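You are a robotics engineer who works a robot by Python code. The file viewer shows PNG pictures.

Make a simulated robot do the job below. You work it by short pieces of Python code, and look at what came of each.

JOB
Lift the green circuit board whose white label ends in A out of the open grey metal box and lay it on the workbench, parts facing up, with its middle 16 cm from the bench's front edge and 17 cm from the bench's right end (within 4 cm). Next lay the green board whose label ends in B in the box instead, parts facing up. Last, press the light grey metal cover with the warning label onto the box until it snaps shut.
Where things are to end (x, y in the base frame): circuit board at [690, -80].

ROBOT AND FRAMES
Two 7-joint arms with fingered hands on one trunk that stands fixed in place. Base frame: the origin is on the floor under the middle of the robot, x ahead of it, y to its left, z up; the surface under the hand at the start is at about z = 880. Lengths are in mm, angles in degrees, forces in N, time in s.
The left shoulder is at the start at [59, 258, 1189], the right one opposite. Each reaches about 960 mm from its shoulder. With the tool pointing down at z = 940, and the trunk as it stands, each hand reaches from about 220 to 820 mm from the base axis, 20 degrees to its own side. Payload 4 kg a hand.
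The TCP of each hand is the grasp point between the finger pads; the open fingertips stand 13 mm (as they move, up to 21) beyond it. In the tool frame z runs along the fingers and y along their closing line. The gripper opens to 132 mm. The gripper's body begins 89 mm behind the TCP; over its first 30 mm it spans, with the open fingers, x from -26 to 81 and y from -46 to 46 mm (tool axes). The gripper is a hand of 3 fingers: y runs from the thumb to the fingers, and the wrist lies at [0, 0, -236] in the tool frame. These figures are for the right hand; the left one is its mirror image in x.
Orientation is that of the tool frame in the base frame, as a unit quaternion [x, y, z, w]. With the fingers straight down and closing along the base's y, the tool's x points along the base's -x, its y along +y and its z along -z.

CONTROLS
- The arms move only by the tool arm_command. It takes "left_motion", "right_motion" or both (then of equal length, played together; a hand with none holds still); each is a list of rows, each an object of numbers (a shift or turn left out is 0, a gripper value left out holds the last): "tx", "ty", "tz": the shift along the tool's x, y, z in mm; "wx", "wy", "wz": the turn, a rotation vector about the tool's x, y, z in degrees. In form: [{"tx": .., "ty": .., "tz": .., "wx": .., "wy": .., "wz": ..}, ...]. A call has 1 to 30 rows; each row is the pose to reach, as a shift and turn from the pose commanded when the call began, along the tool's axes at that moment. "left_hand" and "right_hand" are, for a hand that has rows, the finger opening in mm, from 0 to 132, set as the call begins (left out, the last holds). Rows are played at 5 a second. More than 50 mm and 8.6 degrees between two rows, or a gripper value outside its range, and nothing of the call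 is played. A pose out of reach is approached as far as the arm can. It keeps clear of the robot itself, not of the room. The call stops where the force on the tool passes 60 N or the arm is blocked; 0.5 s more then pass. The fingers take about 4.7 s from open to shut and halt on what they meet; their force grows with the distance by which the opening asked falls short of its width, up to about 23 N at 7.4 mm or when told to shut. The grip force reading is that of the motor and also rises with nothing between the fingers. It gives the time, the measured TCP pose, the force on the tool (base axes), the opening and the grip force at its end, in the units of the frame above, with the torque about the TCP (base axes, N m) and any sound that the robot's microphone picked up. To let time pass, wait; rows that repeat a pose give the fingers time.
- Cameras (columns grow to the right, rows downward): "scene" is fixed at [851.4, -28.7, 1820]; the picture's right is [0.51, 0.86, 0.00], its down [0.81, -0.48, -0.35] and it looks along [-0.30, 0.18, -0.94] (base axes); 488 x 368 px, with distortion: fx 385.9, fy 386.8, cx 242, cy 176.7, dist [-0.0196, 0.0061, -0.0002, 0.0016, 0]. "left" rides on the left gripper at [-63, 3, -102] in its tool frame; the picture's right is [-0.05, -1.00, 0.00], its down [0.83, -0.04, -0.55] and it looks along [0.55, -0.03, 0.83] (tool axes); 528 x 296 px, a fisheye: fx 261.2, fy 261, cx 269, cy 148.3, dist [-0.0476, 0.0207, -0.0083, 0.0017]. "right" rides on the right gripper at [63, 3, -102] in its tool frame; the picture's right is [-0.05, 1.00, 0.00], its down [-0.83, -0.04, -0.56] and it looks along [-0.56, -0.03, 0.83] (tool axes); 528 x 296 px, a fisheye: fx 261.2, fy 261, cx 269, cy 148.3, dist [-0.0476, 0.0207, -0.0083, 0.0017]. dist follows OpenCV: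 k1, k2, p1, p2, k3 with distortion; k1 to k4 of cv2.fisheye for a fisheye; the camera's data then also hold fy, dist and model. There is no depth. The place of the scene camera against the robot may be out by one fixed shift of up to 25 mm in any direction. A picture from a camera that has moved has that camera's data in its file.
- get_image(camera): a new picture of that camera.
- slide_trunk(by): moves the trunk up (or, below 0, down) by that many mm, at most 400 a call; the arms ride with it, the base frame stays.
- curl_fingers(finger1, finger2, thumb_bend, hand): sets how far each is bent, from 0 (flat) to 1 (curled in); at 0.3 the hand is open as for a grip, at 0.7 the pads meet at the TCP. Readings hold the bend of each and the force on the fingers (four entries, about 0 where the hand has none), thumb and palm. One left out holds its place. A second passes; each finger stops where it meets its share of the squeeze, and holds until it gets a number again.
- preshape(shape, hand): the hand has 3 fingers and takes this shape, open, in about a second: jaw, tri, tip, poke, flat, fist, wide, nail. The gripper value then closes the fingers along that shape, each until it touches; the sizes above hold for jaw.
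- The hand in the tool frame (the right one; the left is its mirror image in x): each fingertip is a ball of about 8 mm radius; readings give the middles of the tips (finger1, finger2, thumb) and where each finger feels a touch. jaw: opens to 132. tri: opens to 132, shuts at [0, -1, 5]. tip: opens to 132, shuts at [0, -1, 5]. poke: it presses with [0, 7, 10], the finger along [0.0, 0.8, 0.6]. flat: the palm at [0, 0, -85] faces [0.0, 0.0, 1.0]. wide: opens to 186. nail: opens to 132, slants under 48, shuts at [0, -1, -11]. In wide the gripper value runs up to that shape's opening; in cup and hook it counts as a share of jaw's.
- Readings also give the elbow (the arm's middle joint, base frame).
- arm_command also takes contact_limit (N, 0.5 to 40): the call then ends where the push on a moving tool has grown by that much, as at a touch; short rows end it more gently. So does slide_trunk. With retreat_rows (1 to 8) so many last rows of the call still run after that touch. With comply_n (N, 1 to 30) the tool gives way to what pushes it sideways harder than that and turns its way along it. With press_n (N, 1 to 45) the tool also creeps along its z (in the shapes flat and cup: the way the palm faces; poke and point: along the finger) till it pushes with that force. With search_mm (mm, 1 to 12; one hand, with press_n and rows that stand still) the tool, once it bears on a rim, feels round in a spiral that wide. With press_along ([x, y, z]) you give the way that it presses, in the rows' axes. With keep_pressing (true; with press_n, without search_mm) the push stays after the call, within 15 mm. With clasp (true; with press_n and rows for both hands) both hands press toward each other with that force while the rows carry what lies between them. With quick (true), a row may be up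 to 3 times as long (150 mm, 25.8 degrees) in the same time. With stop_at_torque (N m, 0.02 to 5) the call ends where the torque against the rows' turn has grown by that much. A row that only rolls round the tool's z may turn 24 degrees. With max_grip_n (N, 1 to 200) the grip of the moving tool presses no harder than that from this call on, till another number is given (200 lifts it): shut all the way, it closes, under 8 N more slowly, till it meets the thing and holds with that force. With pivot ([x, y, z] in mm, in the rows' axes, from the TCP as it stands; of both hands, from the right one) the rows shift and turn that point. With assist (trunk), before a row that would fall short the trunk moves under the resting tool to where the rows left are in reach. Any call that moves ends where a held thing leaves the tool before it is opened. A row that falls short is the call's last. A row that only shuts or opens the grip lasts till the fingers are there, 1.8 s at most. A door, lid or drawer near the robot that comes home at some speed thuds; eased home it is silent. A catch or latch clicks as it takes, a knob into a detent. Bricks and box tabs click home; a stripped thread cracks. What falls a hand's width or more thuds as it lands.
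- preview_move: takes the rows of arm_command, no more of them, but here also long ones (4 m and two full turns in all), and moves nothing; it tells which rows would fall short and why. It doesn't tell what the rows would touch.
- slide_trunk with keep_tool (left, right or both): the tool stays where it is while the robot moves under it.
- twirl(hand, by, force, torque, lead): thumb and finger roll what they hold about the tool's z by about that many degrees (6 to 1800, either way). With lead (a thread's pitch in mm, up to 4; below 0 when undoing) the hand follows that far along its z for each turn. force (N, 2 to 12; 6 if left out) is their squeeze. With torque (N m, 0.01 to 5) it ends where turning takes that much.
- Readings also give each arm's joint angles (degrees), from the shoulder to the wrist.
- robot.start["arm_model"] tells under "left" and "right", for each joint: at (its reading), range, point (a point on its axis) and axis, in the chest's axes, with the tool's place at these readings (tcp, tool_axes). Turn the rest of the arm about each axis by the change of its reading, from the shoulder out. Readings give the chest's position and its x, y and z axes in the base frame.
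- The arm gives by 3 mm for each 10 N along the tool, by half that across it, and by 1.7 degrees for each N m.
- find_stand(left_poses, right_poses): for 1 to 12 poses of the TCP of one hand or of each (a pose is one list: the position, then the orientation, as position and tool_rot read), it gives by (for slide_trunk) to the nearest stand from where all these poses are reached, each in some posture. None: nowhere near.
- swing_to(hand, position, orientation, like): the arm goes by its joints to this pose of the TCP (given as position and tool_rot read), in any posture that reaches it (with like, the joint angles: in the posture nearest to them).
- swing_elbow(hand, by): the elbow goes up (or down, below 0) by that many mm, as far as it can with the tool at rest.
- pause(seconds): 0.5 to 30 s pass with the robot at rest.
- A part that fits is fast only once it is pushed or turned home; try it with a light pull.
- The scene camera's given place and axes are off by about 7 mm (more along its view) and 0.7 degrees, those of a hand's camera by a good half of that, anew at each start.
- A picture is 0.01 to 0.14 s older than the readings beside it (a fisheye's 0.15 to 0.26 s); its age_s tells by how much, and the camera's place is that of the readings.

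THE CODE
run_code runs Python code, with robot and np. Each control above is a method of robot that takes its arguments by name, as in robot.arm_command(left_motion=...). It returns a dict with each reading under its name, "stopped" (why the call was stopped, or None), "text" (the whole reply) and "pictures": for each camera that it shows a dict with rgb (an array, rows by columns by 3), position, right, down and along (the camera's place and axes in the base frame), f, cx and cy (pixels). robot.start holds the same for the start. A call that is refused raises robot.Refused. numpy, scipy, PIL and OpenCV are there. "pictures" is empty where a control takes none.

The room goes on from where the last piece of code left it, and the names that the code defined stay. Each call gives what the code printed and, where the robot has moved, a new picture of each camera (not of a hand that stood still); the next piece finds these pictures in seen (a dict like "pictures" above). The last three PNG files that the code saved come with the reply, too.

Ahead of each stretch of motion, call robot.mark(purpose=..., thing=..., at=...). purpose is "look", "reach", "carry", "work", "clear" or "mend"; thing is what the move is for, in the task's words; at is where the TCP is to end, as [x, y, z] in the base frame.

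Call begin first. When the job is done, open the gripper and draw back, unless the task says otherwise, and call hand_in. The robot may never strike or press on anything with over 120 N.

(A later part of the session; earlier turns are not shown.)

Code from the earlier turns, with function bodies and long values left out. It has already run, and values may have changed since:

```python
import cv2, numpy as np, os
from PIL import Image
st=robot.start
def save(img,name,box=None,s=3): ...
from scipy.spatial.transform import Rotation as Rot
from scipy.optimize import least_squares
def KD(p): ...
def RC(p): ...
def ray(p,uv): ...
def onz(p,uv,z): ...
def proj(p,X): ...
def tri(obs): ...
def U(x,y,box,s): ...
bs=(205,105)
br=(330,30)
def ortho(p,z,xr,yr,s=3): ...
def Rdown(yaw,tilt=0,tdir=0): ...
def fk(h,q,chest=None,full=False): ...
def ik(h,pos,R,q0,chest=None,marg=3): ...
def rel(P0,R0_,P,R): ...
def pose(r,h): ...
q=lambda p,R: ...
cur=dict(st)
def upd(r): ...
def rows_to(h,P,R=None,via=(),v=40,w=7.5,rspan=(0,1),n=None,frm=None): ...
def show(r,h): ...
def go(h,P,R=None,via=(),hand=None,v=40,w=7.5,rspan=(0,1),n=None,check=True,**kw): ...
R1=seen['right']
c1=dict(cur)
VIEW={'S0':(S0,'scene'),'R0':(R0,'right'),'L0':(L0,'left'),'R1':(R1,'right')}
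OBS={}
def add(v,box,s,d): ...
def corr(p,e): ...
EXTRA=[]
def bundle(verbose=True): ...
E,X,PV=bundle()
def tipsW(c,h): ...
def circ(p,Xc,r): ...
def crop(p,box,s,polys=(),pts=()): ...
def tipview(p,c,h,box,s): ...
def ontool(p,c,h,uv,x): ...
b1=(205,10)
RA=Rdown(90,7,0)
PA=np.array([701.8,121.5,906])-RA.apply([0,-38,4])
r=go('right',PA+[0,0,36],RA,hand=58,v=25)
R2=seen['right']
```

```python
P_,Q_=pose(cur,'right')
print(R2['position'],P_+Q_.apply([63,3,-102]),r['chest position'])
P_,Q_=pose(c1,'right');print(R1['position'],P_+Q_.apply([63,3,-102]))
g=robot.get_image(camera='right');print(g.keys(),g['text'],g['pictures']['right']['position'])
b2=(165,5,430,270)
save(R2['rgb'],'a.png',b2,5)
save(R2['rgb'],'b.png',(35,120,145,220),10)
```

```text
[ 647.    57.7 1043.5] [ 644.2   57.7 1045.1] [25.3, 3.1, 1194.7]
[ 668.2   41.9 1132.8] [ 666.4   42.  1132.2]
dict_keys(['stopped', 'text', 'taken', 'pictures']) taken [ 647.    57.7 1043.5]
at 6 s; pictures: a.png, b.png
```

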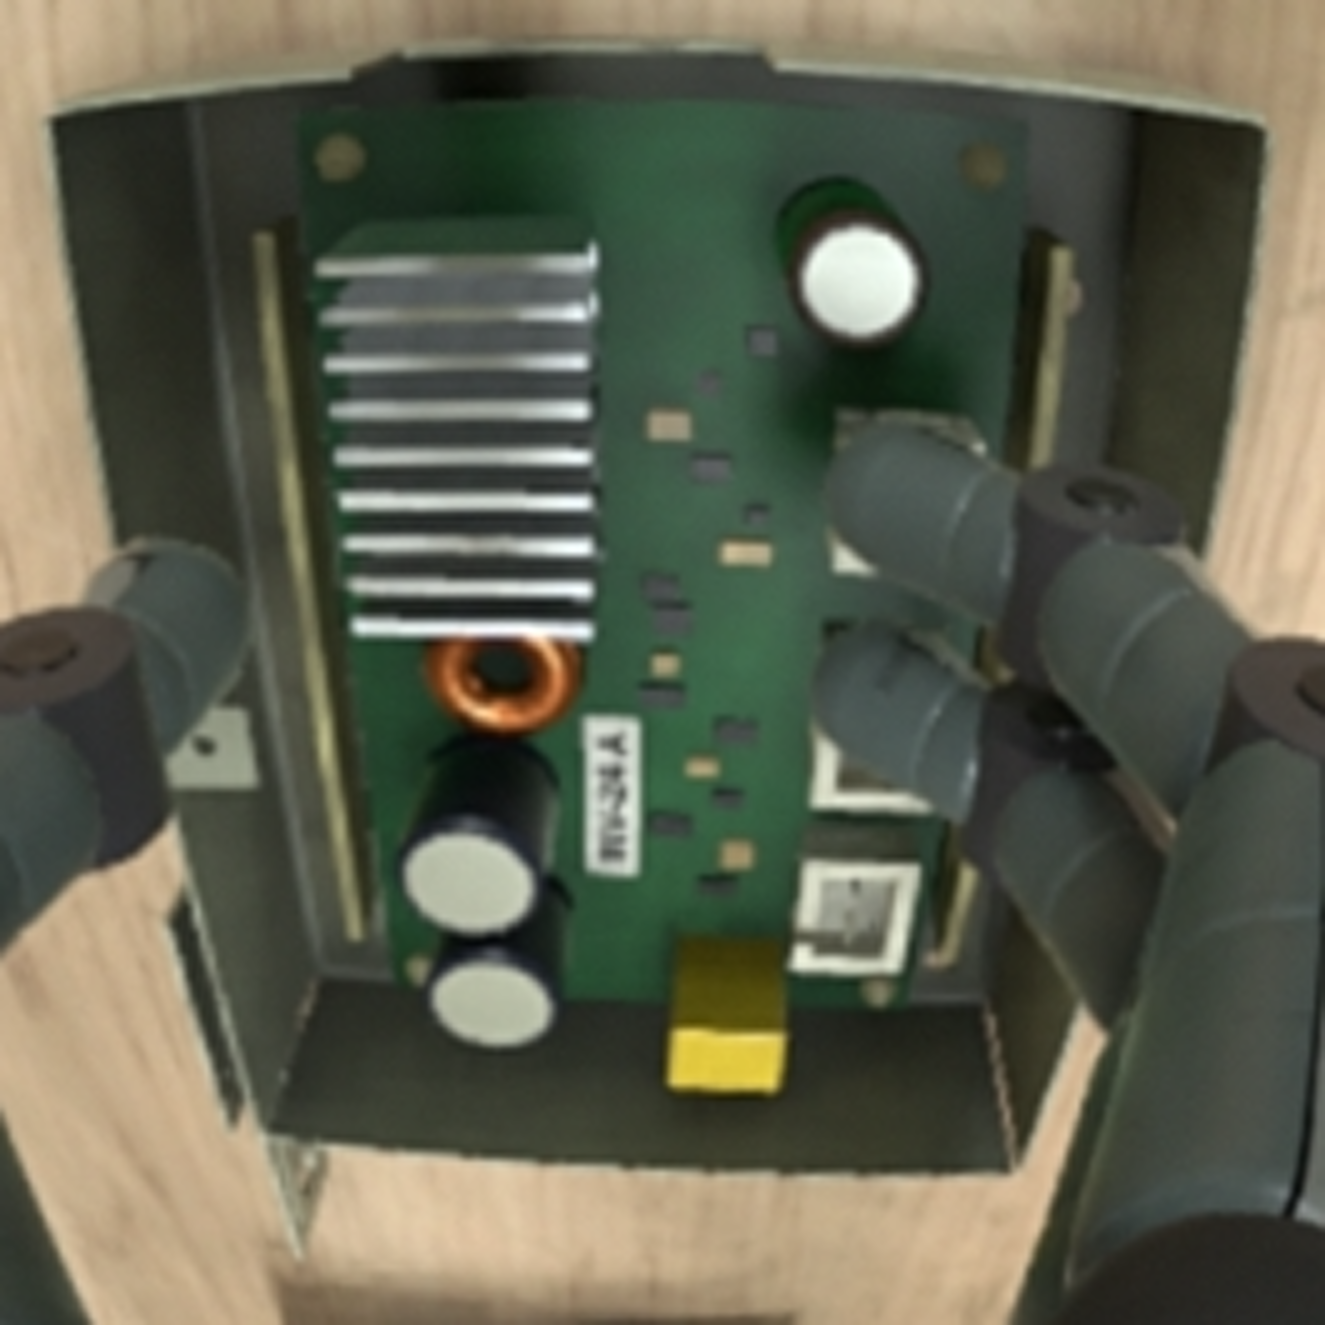

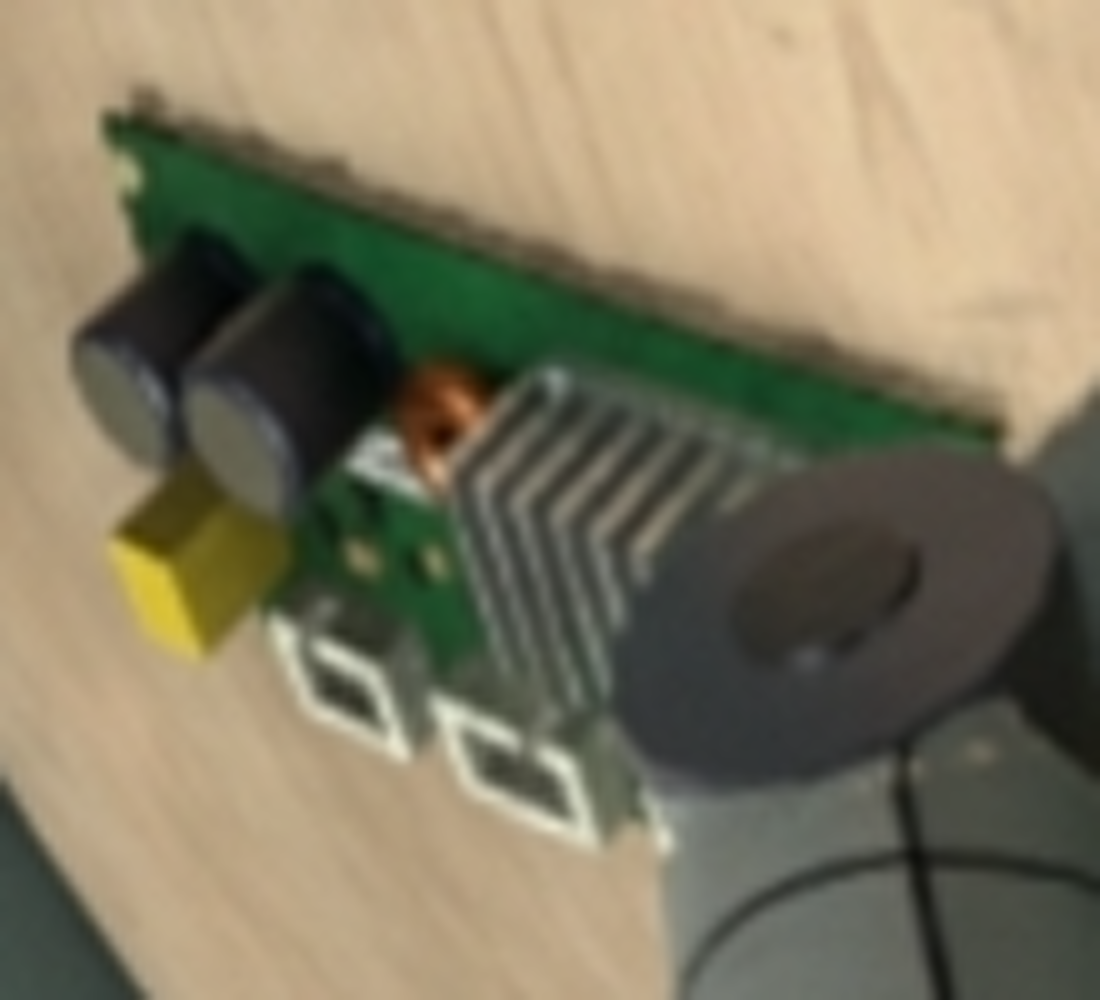

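```python
r=upd(robot.pause(seconds=0.5));show(r,'right');c2=dict(cur)
P_,Q_=pose(cur,'right');print(R2['position']-(P_+Q_.apply([63,3,-102])))
print(robot.preview_move(right_motion=[{'tx':0}])['text']);print(tipsW(cur,'right'))
VIEW['R2']=(R2,'right')
add('R2',b2,5,{'bNR':(1270,124),'bFR':(46,108),'bNL':(1016,1172),'bFL':(264,1135),'Asc':(859,282),'Ay':(727,1061),'tabF':(205,747),'Ac3':(855,917),'AhNL':(878,992),'AhFR':(340,158),'AhNR':(984,166),'Acap1':(469,882),'Acap2':(492,1003),'Acoil':(503,672),'plate':(302,1258),
 'hs1':(316,267),'hs2':(593,263),'hs3':(594,631),'hs4':(351,627),'smd1':(669,425),'smd2':(746,553),'smd3':(666,665),'smd4':(702,767),'smd5':(737,855),'railFR':(262,232),'railFL':(357,940),'railNR':(1064,248)})
add('R1',b1,7,{'hs1':(302,284),'hs2':(547,273),'hs3':(557,605),'hs4':(324,615),'smd1':(604,426),'smd2':(680,544),'smd3':(605,659),'smd4':(645,762),'smd5':(683,857),'railFR':(226,258),'railFL':(293,984),'railNR':(958,245)})
add('R0',br,6,{'smd1':(309,390),'smd2':(373,359),'smd5':(531,360)})
add('S0',bs,6,{'smd2':(293,608),'smd3':(343,608),'smd4':(373,574),'smd5':(399,541)})
add('R2',(35,120),10,{'Bc4':(100,115),'Bcap1':(235,455),'Bcap2':(120,402),'By':(158,598)})
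OBS['t_spot']['R2']=np.array([154.6,49.6])
def flat(ks):
    def fn(X):
        z=np.array([X[k][2] for k in ks]);return (z-z.mean())/0.3
    return fn
EXTRA[:]=[flat(['hs1','hs2','hs3','hs4']),flat(['railFR','railFL','railNR'])]
E,X,PV=bundle()
for uv,x in [(U(165,620,b2,5),0),(U(38,652,b2,5),10),((117.5,179.5),11),(U(905,500,b2,5),12),(U(1100,497,b2,5),22),((431,143),23),(U(888,692,b2,5),-12)]: print(ontool(PV['R2'],c2,'right',uv,x))
```

```text
t 6.4 stopped None
   position [659.9, 120.2, 944.1]
   ft_force [-0.6, -0.3, -0.3]
   moment [0.0, -0.01, -0.02]
   gripper_width 58.0
   grip_force 0.1
   finger forces [0.0, 0.0, 0.1, 0.0, 0.0, 0.0]
   fingertips [[12.0, 37.6, 4.5], [-12.4, 36.6, 4.7], [0.0, -37.5, 4.2]]
   joint angles [98.1, -6.6, -91.9, 60.5, 83.9, -85.6, -112.4]
   rpy [89.91, -6.98, -0.17]
   * left_mean force [-0.05, 0.0, 0.2]
   * right_mean force [0.02, -0.37, 0.04]
[ 2.6  0.2 -1.7]
every row is in reach
right fingertips at the last pose, as now bent (base frame): [[624.0, 108.0, 934.0], [624.0, 132.0, 934.0], [699.0, 120.0, 944.0]]
[[623.1 108.2 935.1]
 [624.2 132.6 935. ]
 [697.6 120.1 944.5]]
scene [-1.12, 3.89, 6.64, -0.25, 0.36, 0.75]
right [-3.06, 0.44, -5.76, -0.44, 0.13, -0.62]
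left [3.57, -3.36, 5.76, 0.14, 0.14, 0.34]
R0 [-0.16, 2.85, 1.06, -0.21, -0.09, 0.04]
L0 [0.17, -0.15, 0.15, 0.02, 0.02, 0.05]
R1 [-0.07, -0.44, -0.58, 0.11, 0.11, -0.13]
R2 [-1.91, -0.47, -1.7, -0.03, -0.02, -0.01]
bNR [592.   64.2 923.1] {'S0': 0.2, 'L0': 1.1, 'R0': 0.7, 'R1': 0.2, 'R2': 0.2}
bNL [592.1 225.9 923. ] {'S0': 0.3, 'L0': 0.3, 'R0': 0.2, 'R1': 0.2, 'R2': 0.2}
bFL [718.4 226.3 923.1] {'S0': 0.8, 'R2': 0.2}
bFR [718.1  64.  923.1] {'S0': 0.7, 'R0': 0.7, 'R1': 0.3, 'R2': 0.3}
Asc [633.5  88.  913.8] {'S0': 0.3, 'L0': 0.1, 'R0': 0.3, 'R1': 0.2, 'R2': 0.2}
Ay [642.2 210.2 913. ] {'S0': 0.3, 'R0': 0.3, 'R1': 0.3, 'R2': 0.0}
tabN [597.7 145.5 923.5] {'S0': 0.3, 'L0': 0.1, 'R0': 0.2}
tabF [711.7 145.3 923.5] {'S0': 0.1, 'R1': 0.1, 'R2': 0.1}
cNR [608.3 335.5 936.6] {'S0': 0.2, 'R0': 1.1, 'R1': 0.4}
cFR [741.4 337.5 936.7] {'S0': 0.2, 'R0': 0.6, 'R1': 0.2}
cNL [607.4 505.5 936.7] {'S0': 0.1, 'R1': 0.1}
cFL [741.9 506.3 936.8] {'S0': 0.4, 'R1': 0.4}
chN [618.2 422.  936.7] {'S0': 0.1, 'R0': 0.2, 'R1': 0.1}
chR [678.1 347.2 936.7] {'S0': 0.2, 'R0': 0.1, 'R1': 0.2}
chF [732.  422.2 936.7] {'S0': 0.2, 'R0': 0.2, 'R1': 0.1}
chL [679.5 498.6 936.7] {'S0': 0.4, 'R0': 0.5, 'R1': 0.2}
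Ac1 [623.6 120.6 900.8] {'S0': 0.3, 'L0': 0.4, 'R0': 0.4, 'R1': 0.2}
Ac2 [623.6 155.  900.8] {'S0': 0.1, 'R0': 0.1, 'R1': 0.1}
Ac3 [623.6 189.4 900.8] {'S0': 0.4, 'R0': 0.2, 'R1': 0.2, 'R2': 0.1}
t_spot [758.6  82.5 882.1] {'S0': 0.3, 'R0': 0.5, 'R1': 0.5, 'R2': 0.4}
Bc4 [953.9 149.8 888.1] {'S0': 0.3, 'R0': 0.5, 'R1': 0.3, 'R2': 0.1}
Bcap1 [914.3 180.2 911.9] {'S0': 0.4, 'R0': 0.7, 'R1': 0.4, 'R2': 0.3}
Bcap2 [938.4 175.8 911.8] {'S0': 0.4, 'R1': 1.0, 'R2': 0.5}
By [959.1 208.6 910.5] {'S0': 0.0, 'R1': 0.1, 'R2': 0.1}
Bh4 [948.5 155.9 890.8] {'S0': 0.3, 'R1': 0.2}
AhNL [619.  200.8 909.9] {'S0': 3.0, 'R0': 4.9, 'R1': 0.9, 'R2': 3.9}
AhFR [688.1  73.6 917.5] {'S0': 4.3, 'R0': 4.7, 'R1': 5.0, 'R2': 0.6}
AhNR [623.9  72.  926.4] {'S0': 0.4, 'R1': 0.8, 'R2': 1.0}
AhFL [692.5 196.1 918.6] {'S0': 4.8, 'R1': 0.5}
Acap1 [680.8 174.  913.6] {'S0': 0.3, 'R1': 0.1, 'R2': 0.1}
Acap2 [679.  198.7 913.6] {'S0': 0.1, 'R1': 0.1, 'R2': 0.0}
Acoil [676.8 148.4 898.5] {'S0': 0.1, 'R1': 0.1, 'R2': 0.0}
plate [725.  285.7 910.4] {'S0': 1.0, 'R1': 1.3, 'R2': 0.9}
t_corner [ 532.7 -248.4  882. ] {'S0': 0.7, 'R0': 0.4}
t_1 [ 596.4 -110.1  882. ] {'S0': 0.2, 'R0': 0.1, 'L0': 0.1}
t_2 [647.6  -2.  882. ] {'S0': 0.0, 'R0': 0.2, 'L0': 0.3}
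t_3 [ 669.6 -194.3  882.1] {'S0': 0.3, 'R0': 0.3}
t_4 [538.6 154.5 882. ] {'S0': 0.1, 'R0': 0.1, 'L0': 0.1}
t_5 [537.2 575.  882. ] {'S0': 0.5, 'L0': 0.3}
hs1 [692.9  87.  912.7] {'R2': 0.2, 'R1': 0.2}
hs2 [662.2  87.2 912.6] {'R2': 0.2, 'R1': 0.3}
hs3 [662.7 133.1 912.7] {'R2': 0.3, 'R1': 0.5}
hs4 [693.4 133.4 912.7] {'R2': 0.2, 'R1': 0.3}
smd1 [654.4 114.  892.2] {'R2': 0.1, 'R1': 0.2, 'R0': 0.1}
smd2 [643.9 131.4 893.8] {'R2': 0.3, 'R1': 0.3, 'R0': 0.1, 'S0': 0.2}
smd3 [654.4 149.9 893. ] {'R2': 0.1, 'R1': 0.2, 'S0': 0.3}
smd4 [648.6 167.8 892.3] {'R2': 0.2, 'R1': 0.1, 'S0': 0.3}
smd5 [642.3 184.9 892.1] {'R2': 0.2, 'R1': 0.1, 'R0': 0.1, 'S0': 0.3}
railFR [704.7  86.2 895.7] {'R2': 0.3, 'R1': 0.4}
railFL [705.1 204.6 895.7] {'R2': 0.1, 'R1': 0.1}
railNR [605.7  86.3 895.6] {'R2': 0.1, 'R1': 0.1}
[  0.  -46.6  15. ]
[ 10.  -51.8  -7.9]
[ 11.  -65.  -41.2]
[12.  33.  14.1]
[22.  45.4 -6.5]
[ 23.   50.7 -40.4]
[-12.   33.7  14.4]
at 6 s; pictures: scene
```

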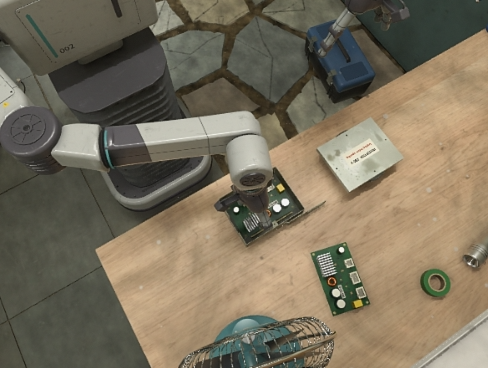

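```python
from scipy.sparse import lil_matrix
RD={'R0':st,'L0':st,'R1':c1,'R2':c2}
for v,c in RD.items():
    h=VIEW[v][1];P_,Q_=pose(c,h);print(v,Q_.inv().apply(VIEW[v][0]['position']-P_),np.round((Q_.inv()*Rot.from_matrix(RC(VIEW[v][0]))).as_euler('zyx',degrees=True),2).tolist())
MT={'right':np.array([63,3,-102.]),'left':np.array([-63,3,-102.])}
MR={h:pose(st,h)[1].inv()*Rot.from_matrix(RC(st['pictures'][h])) for h in MT}
def camat(p,h,P,Q,e):
    q=dict(p);Rc=(Q*MR[h]*Rot.from_rotvec(np.radians(e[3:]))).as_matrix();q['position']=P+Q.apply(MT[h]+e[:3]);q['right'],q['down'],q['along']=Rc.T;return q
TIPS=[]
def addtip(v,i,uv): h=VIEW[v][1];TIPS.append((h,np.array(RD[v][h+'_fingertips'][i]),np.array(uv,float)))
addtip('R2',2,U(165,620,b2,5));addtip('R2',0,U(905,500,b2,5));addtip('R2',1,U(888,692,b2,5))
addtip('R1',2,(186.5,130));addtip('R1',0,(357,103.5));addtip('R1',1,(353.5,143.5))
addtip('R0',2,(138.5,132));addtip('R0',0,(409.5,105));addtip('R0',1,(400.5,143))
addtip('L0',2,(420,141));addtip('L0',0,(122,108));addtip('L0',1,(131.5,148))
Xprev={}
GROUPS=[['bNR','bNL','bFL','bFR'],['cNR','cFR','cNL','cFL','chN','chR','chF','chL'],['AhNL','AhFR','AhNR','AhFL'],['Ac1','Ac2','Ac3'],['Acap1','Acap2'],['Bcap1','Bcap2'],['tabN','tabF'],['Bh1','Bh2','Bh3','Bh4'],['hs1','hs2','hs3','hs4'],['railFR','railFL','railNR','railNL'],['Bhs1','Bhs2','Bhs3','Bhs4']]
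ZT=[880,2.]
def bundle(verbose=True,only=None):
    names=[k for k in OBS if len(OBS[k])>=2];cams=['scene','right','left'];vs=[v for v in VIEW if VIEW[v][1]!='scene']
    X0=np.array([Xprev[k] if k in Xprev else tri([(VIEW[v][0],uv) for v,uv in OBS[k].items()])[0] for k in names])
    groups=GROUPS+[[k for k in names if k.startswith('t_')]];TP={v:pose(RD[v],VIEW[v][1]) for v in vs}
    idx={v:[i for i,k in enumerate(names) if v in OBS[k]] for v in VIEW};UV={v:np.array([OBS[names[i]][v] for i in idx[v]]) for v in VIEW}
    gi=[[names.index(k) for k in g if k in names] for g in groups];nc=18+6*len(vs);cache={}
    def camspart(xc):
        key=xc.tobytes()
        if key in cache: return cache[key]
        E=dict(zip(cams,xc[:18].reshape(3,6).copy()));EV=dict(zip(vs,xc[18:].reshape(-1,6).copy()))
        T={v:(TP[v][0]+EV[v][:3],Rot.from_rotvec(np.radians(EV[v][3:]))*TP[v][1]) for v in vs}
        PV={v:(corr(p,E[c]) if c=='scene' else camat(p,c,*T[v],E[c])) for v,(p,c) in VIEW.items()}
        res=list(E['scene']/[14,14,16,.5,.5,.5])+list(E['right']/[2.5,2.5,3,.3,.3,.3])+list(E['left']/[2.5,2.5,3,.3,.3,.3])
        for v in vs: res+=list(EV[v]/[1.3,1.3,1.3,.2,.2,.2])
        tc={h:camat(st['pictures'][h],h,np.zeros(3),Rot.identity(),E[h]) for h in MT};tr=[proj(tc[h],T_)-uv for h,T_,uv in TIPS]
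        res+=list(np.ravel(tr)/3.0)
        cache[key]=(E,EV,T,PV,res,tr);return cache[key]
    def f(x):
        E,EV,T,PV,res,_=camspart(x[:nc]);XX=x[nc:].reshape(-1,3);res=[np.array(res)]
        for v in VIEW:
            if idx[v]: res.append(((proj(PV[v],XX[idx[v]])-UV[v])/0.45).ravel())
        for g in gi:
            if g: res.append((XX[g,2]-XX[g,2].mean())/0.3)
        res.append([(XX[names.index('t_spot'),2]-ZT[0])/ZT[1]])
        return np.concatenate(res)
    s=least_squares(f,np.r_[np.zeros(nc),X0.ravel()],method='lm',max_nfev=6000)
    E,EV,T,PV,_,tr=camspart(s.x[:nc]);X=dict(zip(names,s.x[nc:].reshape(-1,3)));Xprev.update(X)
    if verbose:
        print('cost',s.cost)
        for c in E: print(c,np.round(E[c],2).tolist())
        for c in EV: print(c,np.round(EV[c],2).tolist(),T[c][0])
        print('tips',np.round(tr,1).tolist())
        for k in names:
            if only is None or only in OBS[k]: print(k,X[k],{v:round(float(np.linalg.norm(proj(PV[v],X[k])-uv)),1) for v,uv in OBS[k].items()})
    return E,X,PV,T
E,X,PV,T=bundle()
```

```text
R0 [  61.9    4.7 -102.8] [93.82, -33.79, 2.05]
L0 [ -65.     3.1 -103.6] [-93.55, 33.64, 1.76]
R1 [  63.1    1.2 -102.6] [93.65, -33.68, 1.95]
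R2 [  62.8    0.7 -100. ] [93.42, -33.49, 1.88]
cost 57.721785160824105
scene [-4.98, -2.33, 5.34, -0.26, 0.66, 0.74]
right [-0.03, -1.63, -6.13, -0.05, 0.44, -0.59]
left [2.92, 1.93, 4.22, 0.08, 0.0, 0.29]
R0 [-0.38, 0.62, 0.86, 0.01, 0.04, -0.05] [ 562.1  -59.6 1152.8]
L0 [-0.0, -0.24, -0.01, -0.11, -0.05, -0.08] [ 510.9  439.6 1192. ]
R1 [-0.74, -0.04, 0.2, 0.13, 0.11, 0.17] [ 669.2  105.3 1030.6]
R2 [1.17, -0.32, -1.31, -0.12, -0.04, 0.16] [661.1 119.9 942.8]
tips [[0.1, 2.0], [1.9, -1.3], [-1.4, 2.1], [-0.6, 1.3], [0.9, -1.3], [-2.0, 0.6], [-2.7, 3.2], [1.0, -2.1], [0.5, -0.5], [-4.5, 0.5], [0.6, -0.1], [0.9, 0.2]]
bNR [586.4  68.  922.1] {'S0': 0.3, 'L0': 1.1, 'R0': 0.4, 'R1': 0.3, 'R2': 0.3}
bNL [586.6 230.8 922. ] {'S0': 0.4, 'L0': 0.2, 'R0': 0.3, 'R1': 0.3, 'R2': 0.1}
bFL [713.6 230.5 922. ] {'S0': 0.7, 'R2': 0.2}
bFR [713.4  67.7 922. ] {'S0': 0.7, 'R0': 0.7, 'R1': 0.2, 'R2': 0.2}
Asc [628.2  92.  912.5] {'S0': 0.2, 'L0': 0.0, 'R0': 0.1, 'R1': 0.2, 'R2': 0.2}
Ay [637.  215.1 911.5] {'S0': 0.2, 'R0': 0.3, 'R1': 0.2, 'R2': 0.1}
tabN [592.5 149.8 922.2] {'S0': 0.3, 'L0': 0.1, 'R0': 0.3}
tabF [707.  149.5 922.1] {'S0': 0.0, 'R1': 0.2, 'R2': 0.1}
cNR [602.9 341.7 935.3] {'S0': 0.3, 'R0': 0.8, 'R1': 0.5}
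cFR [737.  343.2 935.3] {'S0': 0.2, 'R0': 0.6, 'R1': 0.4}
cNL [602.1 513.1 935.4] {'S0': 0.2, 'R1': 0.2}
cFL [737.6 513.6 935.4] {'S0': 0.4, 'R1': 0.3}
chN [613.  429.1 935.4] {'S0': 0.1, 'R0': 0.2, 'R1': 0.1}
chR [673.3 353.2 935.4] {'S0': 0.2, 'R0': 0.2, 'R1': 0.2}
chF [727.6 428.7 935.4] {'S0': 0.2, 'R0': 0.2, 'R1': 0.3}
chL [674.7 506.2 935.4] {'S0': 0.3, 'R0': 0.3, 'R1': 0.1}
Ac1 [618.2 124.7 899.5] {'S0': 0.2, 'L0': 0.4, 'R0': 0.4, 'R1': 0.2}
Ac2 [618.3 159.4 899.5] {'S0': 0.2, 'R0': 0.1, 'R1': 0.1}
Ac3 [618.2 194.  899.5] {'S0': 0.2, 'R0': 0.2, 'R1': 0.2, 'R2': 0.2}
t_spot [753.8  86.3 880.7] {'S0': 0.2, 'R0': 0.1, 'R1': 0.4, 'R2': 0.3}
Bc4 [950.8 154.3 884.5] {'S0': 0.4, 'R0': 0.5, 'R1': 0.4, 'R2': 0.2}
Bcap1 [910.9 184.8 908.8] {'S0': 0.3, 'R0': 0.5, 'R1': 0.5, 'R2': 0.2}
Bcap2 [935.4 180.5 908.8] {'S0': 0.3, 'R1': 0.9, 'R2': 0.7}
By [956.4 213.5 907. ] {'S0': 0.1, 'R1': 0.1, 'R2': 0.1}
Bh4 [945.6 160.5 887.3] {'S0': 0.2, 'R1': 0.1}
AhNL [610.5 218.  891.8] {'S0': 0.4, 'R0': 0.1, 'R1': 0.2, 'R2': 0.2}
AhFR [689.5  81.  891.8] {'S0': 0.2, 'R0': 0.6, 'R1': 0.2, 'R2': 0.3}
AhNR [610.3  81.2 891.8] {'S0': 0.2, 'R1': 0.2, 'R2': 0.2}
AhFL [689.7 218.1 891.8] {'S0': 0.3, 'R1': 0.1}
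Acap1 [676.  178.7 911.9] {'S0': 0.2, 'R1': 0.1, 'R2': 0.1}
Acap2 [674.1 203.7 911.9] {'S0': 0.1, 'R1': 0.1, 'R2': 0.1}
Acoil [671.8 153.  896.5] {'S0': 0.1, 'R1': 0.1, 'R2': 0.0}
plate [720.5 291.1 908.2] {'S0': 1.0, 'R1': 1.1, 'R2': 0.9}
t_corner [ 527.7 -245.5  880.6] {'S0': 0.4, 'R0': 0.3}
t_1 [ 591.1 -106.8  880.6] {'S0': 0.2, 'R0': 0.2, 'L0': 0.2}
t_2 [642.3   1.7 880.6] {'S0': 0.2, 'R0': 0.2, 'L0': 0.3}
t_3 [ 664.4 -190.9  880.6] {'S0': 0.2, 'R0': 0.1}
t_4 [532.8 159.2 880.6] {'S0': 0.2, 'R0': 0.2, 'L0': 0.1}
t_5 [532.  582.1 880.6] {'S0': 0.2, 'L0': 0.1}
hs1 [688.   90.8 911.6] {'R2': 0.2, 'R1': 0.3}
hs2 [657.2  91.  911.6] {'R2': 0.2, 'R1': 0.4}
hs3 [657.6 137.2 911.6] {'R2': 0.3, 'R1': 0.4}
hs4 [688.5 137.4 911.6] {'R2': 0.2, 'R1': 0.2}
smd1 [649.2 118.  890.8] {'R2': 0.1, 'R1': 0.2, 'R0': 0.1}
smd2 [638.6 135.7 892.3] {'R2': 0.2, 'R1': 0.3, 'R0': 0.2, 'S0': 0.3}
smd3 [649.2 154.5 890.9] {'R2': 0.1, 'R1': 0.2, 'S0': 0.2}
smd4 [643.2 172.7 890.2] {'R2': 0.2, 'R1': 0.1, 'S0': 0.2}
smd5 [637.  189.7 890.3] {'R2': 0.2, 'R1': 0.2, 'R0': 0.2, 'S0': 0.3}
railFR [699.8  90.  894.1] {'R2': 0.2, 'R1': 0.4}
railFL [700.1 209.  894.1] {'R2': 0.0, 'R1': 0.1}
railNR [600.   90.3 894.1] {'R2': 0.0, 'R1': 0.1}
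at 6 s; pictures: none, as the robot has not moved
```

```python
def by(h,d,Rw=None,**kw):
    P,Q=pose(cur,h);return go(h,P+np.array(d,float),Q if Rw is None else Rw*Q,**kw)
robot.mark(purpose='reach',thing='green circuit board A in the box',at=[661,121,906])
r=upd(robot.curl_fingers(finger1=0.635,finger2=0.635,hand='right'));show(r,'right');print(r['right_bend'])
r=by('right',(0,1,-36.5),v=5,contact_limit=3)
```

```text
t 7.2 stopped None
   position [659.9, 120.2, 944.0]
   ft_force [0.0, 0.0, -0.1]
   moment [0.04, -0.01, 0.01]
   gripper_width 44.4
   grip_force 0.0
   finger forces [0.0, 0.1, 0.0, 0.1, 0.0, 0.0]
   fingertips [[12.3, 20.3, 6.1], [-13.0, 21.4, 6.3], [0.0, -37.5, 4.2]]
   joint angles [98.1, -6.6, -91.9, 60.5, 83.9, -85.6, -112.4]
   rpy [89.91, -6.98, -0.17]
   * left_mean force [-0.18, -0.07, 0.03]
   * right_mean force [0.28, 0.02, -0.27]
[0.63, 0.62, 0.53]
t 9.6 stopped None
   position [660.4, 120.8, 906.9]
   ft_force [0.4, 0.3, -0.2]
   moment [0.0, -0.02, 0.01]
   gripper_width 44.4
   grip_force 0.0
   finger forces [0.0, 0.1, 0.0, 0.1, 0.0, 0.0]
   fingertips [[12.3, 20.3, 6.1], [-12.0, 20.2, 4.9], [0.0, -37.5, 4.2]]
   joint angles [94.9, -7.3, -93.3, 59.1, 81.7, -83.1, -112.7]
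   rpy [89.99, -6.81, -0.16]
   * right joints allow a turn about the tool's z of [290.0, -50.0]
at 10 s; pictures: scene, right
```

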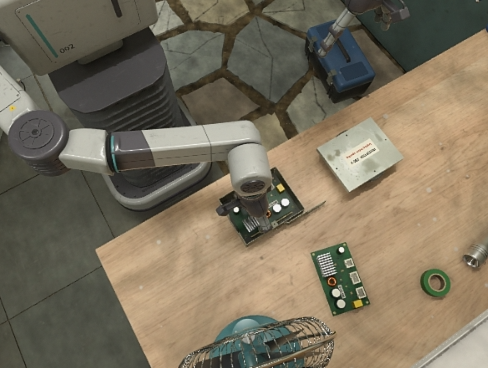

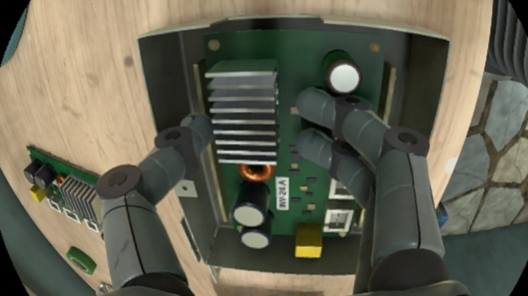

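```python
R3=seen['right'];c3=dict(cur)
b3=(130,0,460,290)
save(R3['rgb'],'a.png',b3,4)
```

```text
at 10 s; pictures: a.png
```

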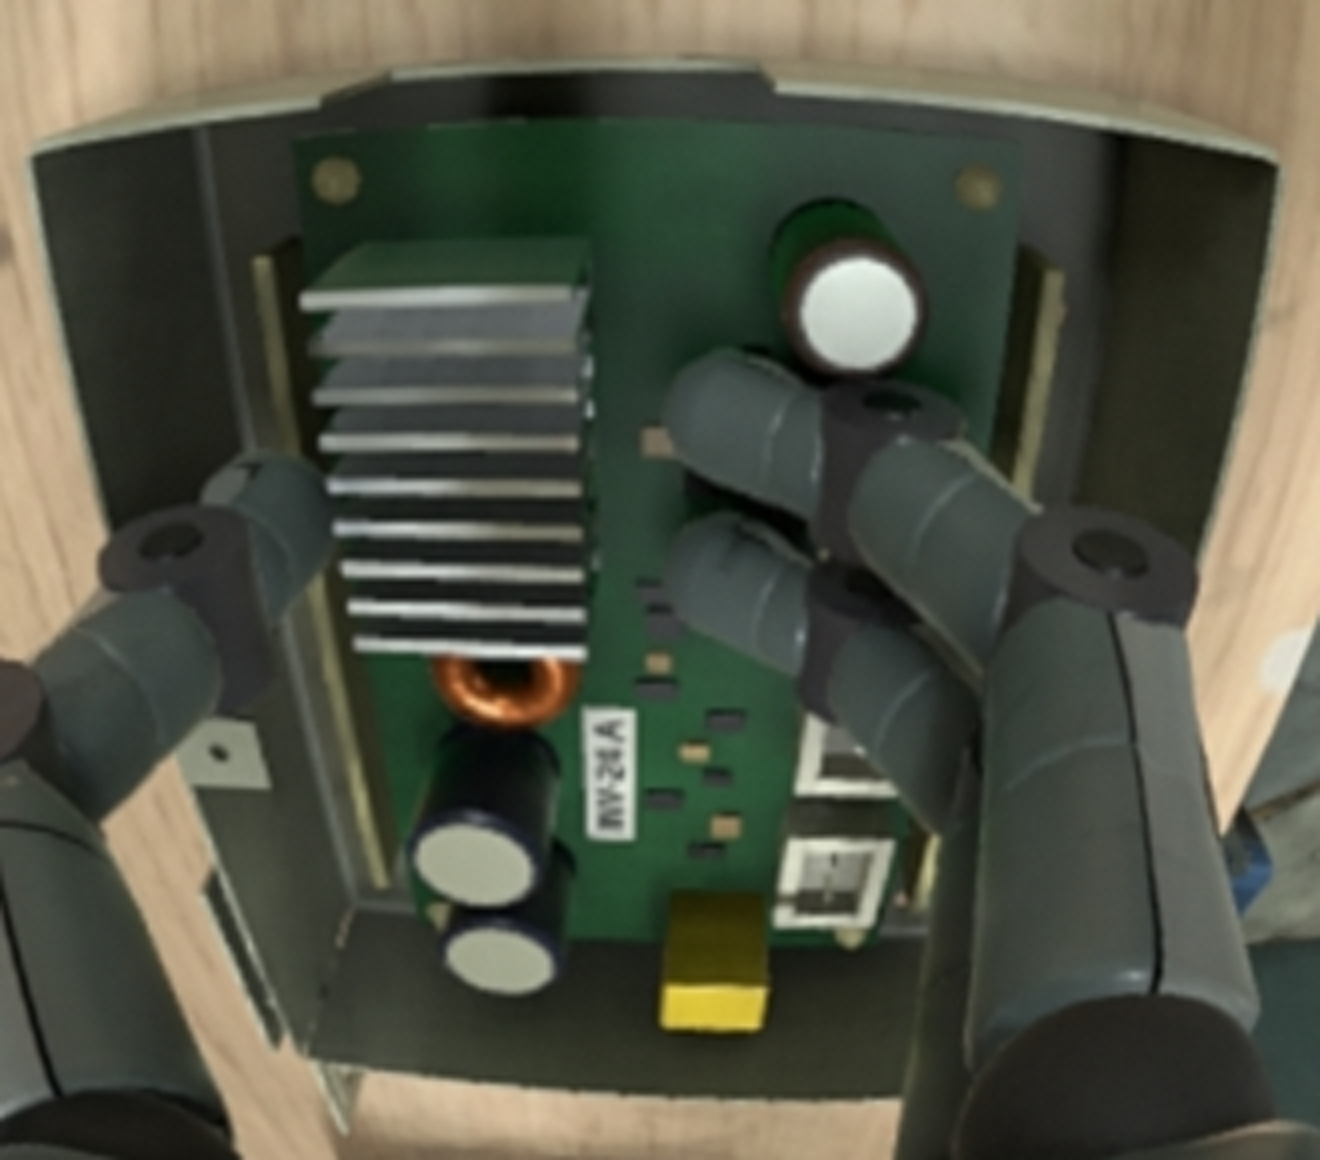

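```python
r=upd(robot.curl_fingers(finger1=0.76,finger2=0.76,thumb_bend=0.62,hand='right'));show(r,'right');print(r['right_bend'])
```

```text
t 10.7 stopped None
   position [661.1, 120.8, 908.1]
   ft_force [1.6, 0.8, 1.2]
   moment [-0.03, -0.1, -0.02]
   gripper_width 28.0
   grip_force 20.6
   finger forces [10.3, 9.7, 0.0, 0.0, 21.1, 0.0]
   fingertips [[11.5, 11.8, 2.8], [-12.4, 11.4, 3.0], [-0.2, -29.6, 5.9]]
   joint angles [95.0, -7.3, -93.4, 59.3, 81.6, -83.0, -112.5]
   rpy [89.74, -7.14, -0.34]
   * left_mean force [-0.02, -0.17, 0.01]
   * right_mean force [0.49, -0.04, 0.68]
   * right_touch [[11.9, 5.8, 4.3], [-11.4, 6.3, 4.3], [-0.1, -23.4, 5.1]]
[0.69, 0.69, 0.6]
at 11 s; pictures: scene, right
```

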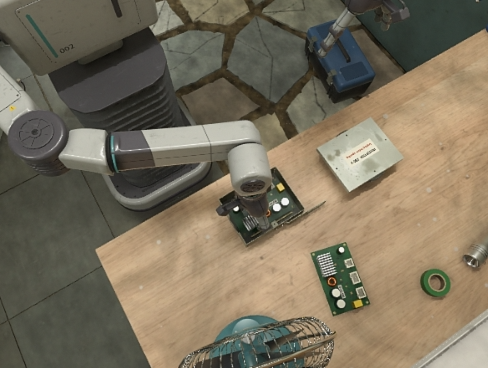

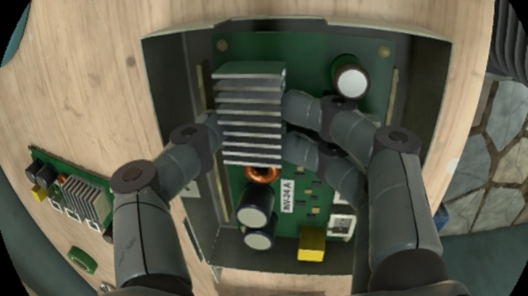

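```python
R4=seen['right'];c4=dict(cur)
save(R4['rgb'],'a.png',b3,4)
```

```text
at 11 s; pictures: a.png
```

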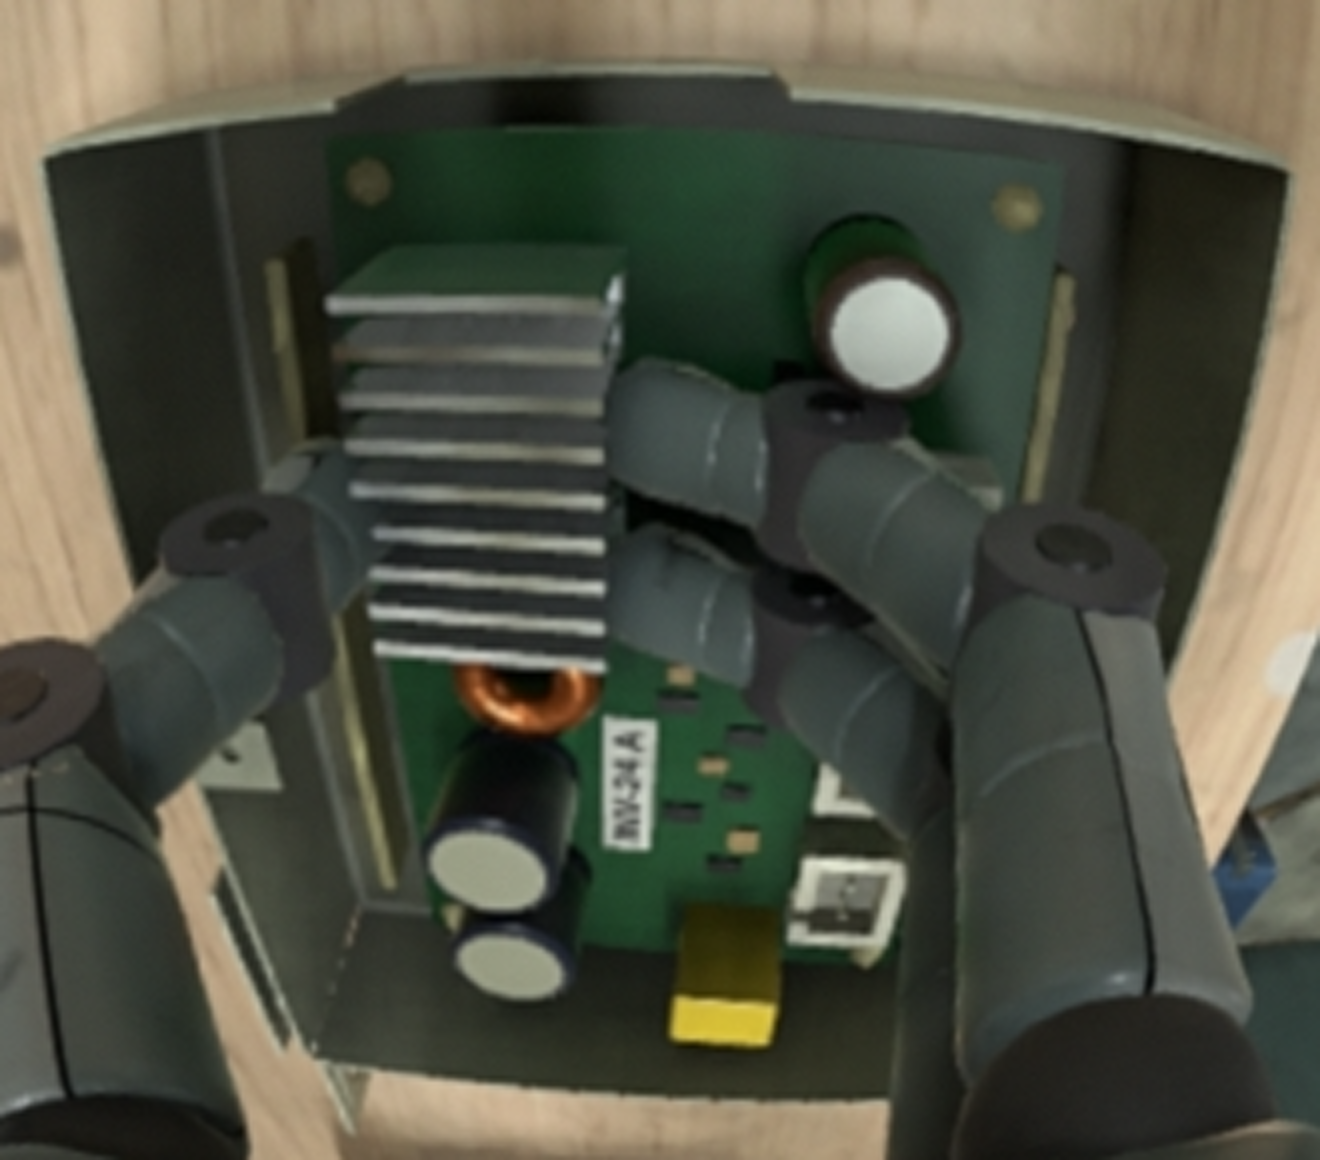

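```python
VIEW['R3']=(R3,'right');RD['R3']=c3
add('R3',b3,4,{'bNR':(1283,161),'bFR':(26,150),'bFL':(299,1060),'Asc':(858,313),'Ay':(713,1008),'tabF':(219,752),'Ac3':(835,883),'AhFR':(336,181),'AhNR':(977,187),'Acap1':(474,866),'Acap2':(501,960),
 'hs1':(301,298),'hs2':(574,294),'hs3':(586,654),'hs4':(353,643),'smd3':(657,663),'smd4':(694,752),'smd5':(726,826),'railFR':(261,257),'railFL':(382,886),'railNR':(1054,270)})
E,X,PV,T=bundle(only='R3')
BK=['Asc','Ay','Ac1','Ac2','Ac3','AhNL','AhFR','AhNR','AhFL','Acap1','Acap2','Acoil','hs1','hs2','hs3','hs4','smd1','smd2','smd3','smd4','smd5']
A0=np.mean([X[k] for k in ['AhNL','AhFR','AhNR','AhFL']],0);print('A0',A0)
BM={k:X[k]-A0 for k in BK}
BCOR=np.array([[45.5,-75,0],[-45.5,-75,0],[-45.5,75,0],[45.5,75,0]])
def fitobj(model,obs,P0,Q0=None,prior=None):
    Q0=Rot.identity() if Q0 is None else Q0
    def f(x):
        Q=Rot.from_rotvec(np.radians(x[3:]))*Q0
        r=np.concatenate([proj(p,P0+x[:3]+Q.apply(model[k]))-uv for p,k,uv in obs])
        return r if prior is None else np.r_[r,x/np.array(prior)*0.4]
    s=least_squares(f,np.zeros(6));x=s.x;Q=Rot.from_rotvec(np.radians(x[3:]))*Q0
    print('fit',P0+x[:3],'yaw,pitch,roll',Q.as_euler('zyx',degrees=True),'res',np.linalg.norm(s.fun[:2*len(obs)].reshape(-1,2),axis=1))
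    return P0+x[:3],Q
def fittool(p,c,h,obs,sg=(1.3,1.3,1.3,.2,.2,.2)):
    P,Q=pose(c,h)
    mk=lambda x:(P+x[:3],Rot.from_rotvec(np.radians(x[3:]))*Q)
    def f(x):
        q=camat(p,h,*mk(x),E[h]);return np.r_[np.concatenate([proj(q,X[k])-uv for k,uv in obs.items()])/0.45,x/np.array(sg)]
    s=least_squares(f,np.zeros(6));print('tool',mk(s.x)[0],'d',np.round(s.x,2).tolist(),'res',np.linalg.norm(s.fun[:-6].reshape(-1,2),axis=1)*.45)
    return camat(p,h,*mk(s.x),E[h]),mk(s.x)
UU=lambda box,s,d:{k:U(*v,box,s) for k,v in d.items()}
p4,T4=fittool(R4,c4,'right',UU(b3,4,{'bNR':(1294,169),'bFR':(39,153),'bFL':(306,1060),'tabF':(228,755)}))
PB,QB=fitobj(BM,[(p4,k,v) for k,v in UU(b3,4,{'Asc':(889,334),'Ay':(724,1021),'Ac3':(846,901),'AhFR':(368,181),'AhNR':(1018,207),'Acap1':(489,870),'Acap2':(511,965),'hs1':(326,303),'hs2':(604,305),'hs3':(606,665),'hs4':(373,649),'smd3':(681,675),'smd4':(713,766),'smd5':(743,841)}).items()],A0)
print(PB+QB.apply(BCOR))
```

```text
cost 67.19557307438237
scene [-4.77, -2.42, 4.57, -0.27, 0.65, 0.74]
right [-0.07, -1.62, -6.34, -0.0, 0.42, -0.62]
left [2.93, 1.96, 4.25, 0.08, -0.0, 0.29]
R0 [-0.34, 0.49, 0.82, 0.01, 0.02, -0.07] [ 562.2  -59.7 1152.7]
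L0 [0.03, -0.18, -0.03, -0.1, -0.05, -0.08] [ 510.9  439.6 1192. ]
R1 [-0.63, -0.14, -0.06, 0.15, 0.15, 0.16] [ 669.3  105.2 1030.3]
R2 [1.27, -0.46, -1.7, -0.08, 0.01, 0.15] [661.2 119.7 942.4]
R3 [-0.29, 0.31, 0.88, -0.11, -0.1, 0.03] [660.1 121.1 907.8]
tips [[0.2, 1.9], [1.9, -1.3], [-1.4, 2.0], [-0.4, 1.2], [0.9, -1.3], [-2.0, 0.6], [-2.5, 3.1], [0.9, -2.1], [0.5, -0.6], [-4.4, 0.6], [0.7, -0.1], [1.0, 0.3]]
bNR [586.4  67.9 921.9] {'S0': 0.3, 'L0': 1.1, 'R0': 0.4, 'R1': 0.4, 'R2': 0.0, 'R3': 0.3}
bFL [713.9 230.6 921.8] {'S0': 0.7, 'R2': 0.5, 'R3': 0.5}
bFR [713.5  67.6 921.7] {'S0': 0.7, 'R0': 0.7, 'R1': 0.1, 'R2': 0.3, 'R3': 0.2}
Asc [628.3  91.8 912.1] {'S0': 0.2, 'L0': 0.1, 'R0': 0.1, 'R1': 0.2, 'R2': 0.3, 'R3': 0.1}
Ay [637.1 214.9 911.4] {'S0': 0.3, 'R0': 0.3, 'R1': 0.2, 'R2': 0.2, 'R3': 0.1}
tabF [707.3 149.6 921.3] {'S0': 0.1, 'R1': 0.2, 'R2': 0.2, 'R3': 0.3}
Ac3 [618.1 194.  899. ] {'S0': 0.2, 'R0': 0.3, 'R1': 0.3, 'R2': 0.3, 'R3': 0.4}
AhFR [689.6  81.  890.9] {'S0': 0.3, 'R0': 0.6, 'R1': 0.3, 'R2': 0.2, 'R3': 0.3}
AhNR [610.4  81.  890.9] {'S0': 0.3, 'R1': 0.4, 'R2': 0.0, 'R3': 0.3}
Acap1 [676.1 178.6 911.7] {'S0': 0.3, 'R1': 0.1, 'R2': 0.1, 'R3': 0.3}
Acap2 [674.  203.5 911.7] {'S0': 0.1, 'R1': 0.2, 'R2': 0.1, 'R3': 0.2}
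hs1 [688.   90.5 911.3] {'R2': 0.1, 'R1': 0.5, 'R3': 0.3}
hs2 [657.6  90.8 911.4] {'R2': 0.8, 'R1': 0.1, 'R3': 0.6}
hs3 [657.8 137.1 911.4] {'R2': 0.1, 'R1': 0.5, 'R3': 0.3}
hs4 [688.5 137.2 911.3] {'R2': 0.2, 'R1': 0.2, 'R3': 0.2}
smd3 [649.4 154.5 890.3] {'R2': 0.2, 'R1': 0.2, 'S0': 0.2, 'R3': 0.3}
smd4 [643.3 172.5 890. ] {'R2': 0.2, 'R1': 0.1, 'S0': 0.2, 'R3': 0.1}
smd5 [637.  189.6 890. ] {'R2': 0.3, 'R1': 0.1, 'R0': 0.2, 'S0': 0.2, 'R3': 0.1}
railFR [700.3  90.1 892.5] {'R2': 0.2, 'R1': 0.5, 'R3': 0.1}
railFL [700.6 209.8 892.5] {'R2': 0.3, 'R1': 0.1, 'R3': 0.3}
railNR [599.7  90.3 892.5] {'R2': 0.1, 'R1': 0.1, 'R3': 0.1}
A0 [650.1 149.7 891. ]
tool [661.5 120.5 907.8] d [0.38, -0.32, -0.27, -0.02, -0.1, 0.29] res [0.2 0.3 0.3 0.3]
fit [648.1 149.8 892.7] yaw,pitch,roll [-0.5  2.5 -0.2] res [0.1 0.3 0.7 0.4 0.2 0.3 0.1 0.3 0.3 0.2 0.6 0.3 0.3 0.3]
[[692.8  74.4 891. ]
 [601.9  75.3 894.9]
 [603.3 225.3 894.3]
 [694.2 224.4 890.4]]
at 11 s; pictures: none, as the robot has not moved
```

```python
robot.mark(purpose='carry',thing='green circuit board A',at=[703,-109,904])
r=by('right',(1.8,0,58),via=[pose(cur,'right')[0]+[2.2,0,10]],v=5,contact_limit=7)
```

```text
t 13.9 stopped None
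   position [662.9, 120.4, 965.4]
   ft_force [0.2, 0.4, -1.0]
   moment [-0.04, -0.04, 0.0]
   gripper_width 28.0
   grip_force 19.9
   finger forces [10.9, 9.3, 0.0, 0.0, 20.3, 0.1]
   fingertips [[11.5, 11.8, 2.8], [-11.4, 12.5, 2.4], [-0.2, -29.6, 5.9]]
   joint angles [99.6, -7.4, -90.7, 58.9, 84.7, -87.2, -113.4]
   rpy [89.82, -6.97, -0.34]
   * right_touch [[12.2, 7.0, 3.7], [-10.8, 6.4, 3.7], [0.0, -23.6, 5.2]]
   * right joints allow a turn about the tool's z of [290.0, -50.0]
at 14 s; pictures: scene, right
```

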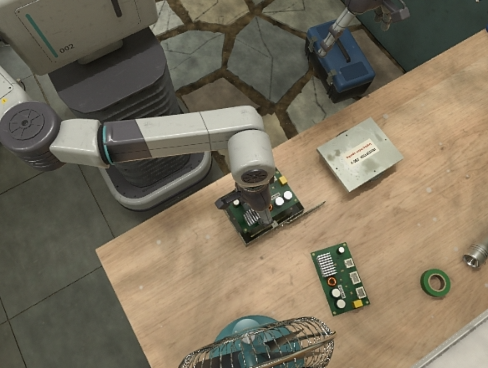

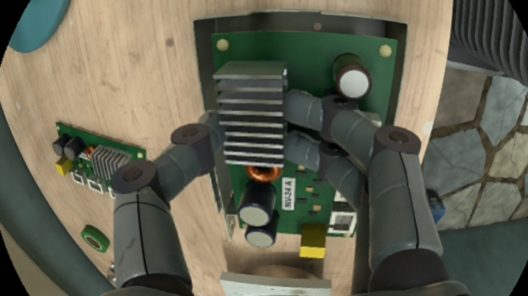

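```python
gA=(T4[1].inv().apply(PB-T4[0]),T4[1].inv()*QB)
def toolfor(g,Pobj,Qobj):
    Q=Qobj*g[1].inv();return np.array(Pobj,float)-Q.apply(g[0]),Q
Pt,Qt=toolfor(gA,(690,-79,888),Rot.identity());print(Pt)
robot.mark(purpose='carry',thing='green circuit board A',at=Pt.round().tolist())
r=go('right',Pt+[0,0,12],Qt,via=[(Pt[0],Pt[1],972)],v=32)
r=by('right',(0,0,-16),v=2.5,contact_limit=2.5)
```

```text
[ 703.  -108.3  903.6]
t 16.5 stopped None
   position [702.3, -108.2, 913.3]
   ft_force [0.1, -0.4, -1.1]
   moment [-0.04, 0.0, -0.02]
   gripper_width 28.0
   grip_force 19.9
   finger forces [10.8, 9.2, 0.1, 0.0, 20.0, 0.0]
   fingertips [[11.5, 11.8, 2.8], [-11.4, 12.5, 2.4], [0.0, -28.9, 5.6]]
   joint angles [95.4, 25.4, -92.8, 83.4, 79.4, -80.1, -121.7]
   rpy [90.92, -9.73, 0.24]
   * right_touch [[11.6, 6.8, 3.9], [-11.0, 6.2, 4.4], [0.0, -23.9, 4.2]]
   * right joints allow a turn about the tool's z of [300.0, -50.0]
t 18.5 stopped stopped in row 7 (right hand): the force on the tool changed by as much as was asked; the commanded pose now lies on the row's line, as far along as the tool got
   position [702.5, -107.1, 904.2]
   ft_force [0.4, 0.7, 0.2]
   moment [-0.02, 0.02, -0.02]
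   gripper_width 28.0
   grip_force 20.9
   finger forces [10.7, 9.7, 0.0, 0.1, 20.6, 0.0]
   fingertips [[11.5, 11.8, 2.8], [-11.4, 12.5, 2.4], [-0.2, -30.4, 5.9]]
   joint angles [94.5, 25.1, -93.0, 82.7, 78.7, -79.4, -121.9]
   rpy [90.92, -9.81, 0.32]
   * right_touch [[12.5, 6.6, 4.4], [-11.6, 5.3, 4.2], [-0.4, -24.9, 5.0]]
   * right joints allow a turn about the tool's z of [300.0, -50.0]
   * stopped in row 7 (right hand) the force on the tool changed by as much as was asked; the commanded pose now lies on the row's line, as far along as the tool got
at 19 s; pictures: scene, right
```

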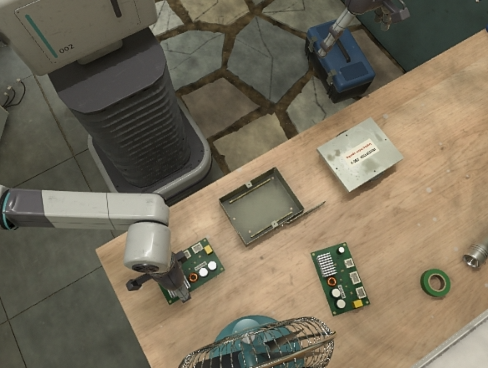

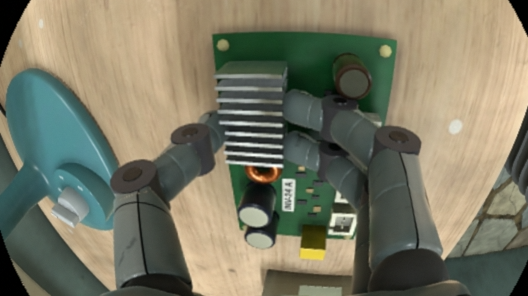

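```python
R5=seen['right'];S5=seen['scene'];c5=dict(cur)
robot.mark(purpose='clear',thing='green circuit board A',at=[620,-260,1140])
r=upd(robot.curl_fingers(finger1=0.635,finger2=0.635,thumb_bend=0.53,hand='right'));show(r,'right');print(r['right_bend'])
if max(r['right_finger forces'])<1:
    P_,Q_=pose(cur,'right')
    r=go('right',(620,-260,1140),via=[P_+[0,0,90],P_+[0,0,140]],v=40)
```

```text
t 19.8 stopped None
   position [703.3, -107.1, 904.3]
   ft_force [-0.8, -0.1, 2.7]
   moment [0.0, 0.07, 0.02]
   gripper_width 43.1
   grip_force 1.2
   finger forces [1.6, 1.2, 0.0, 0.0, 0.1, 0.0]
   fingertips [[11.5, 19.4, 5.4], [-11.6, 19.1, 5.1], [0.2, -36.6, 3.8]]
   joint angles [94.5, 25.2, -93.0, 82.7, 78.7, -79.4, -122.0]
   rpy [90.92, -9.81, 0.32]
   * left_mean force [-0.04, 0.01, 0.21]
   * right_mean force [-0.2, 0.21, 0.44]
   * right_touch [[13.8, 18.3, 14.5], [-9.6, 19.0, 15.2], None]
[0.63, 0.63, 0.53]
at 20 s; pictures: scene, right
```

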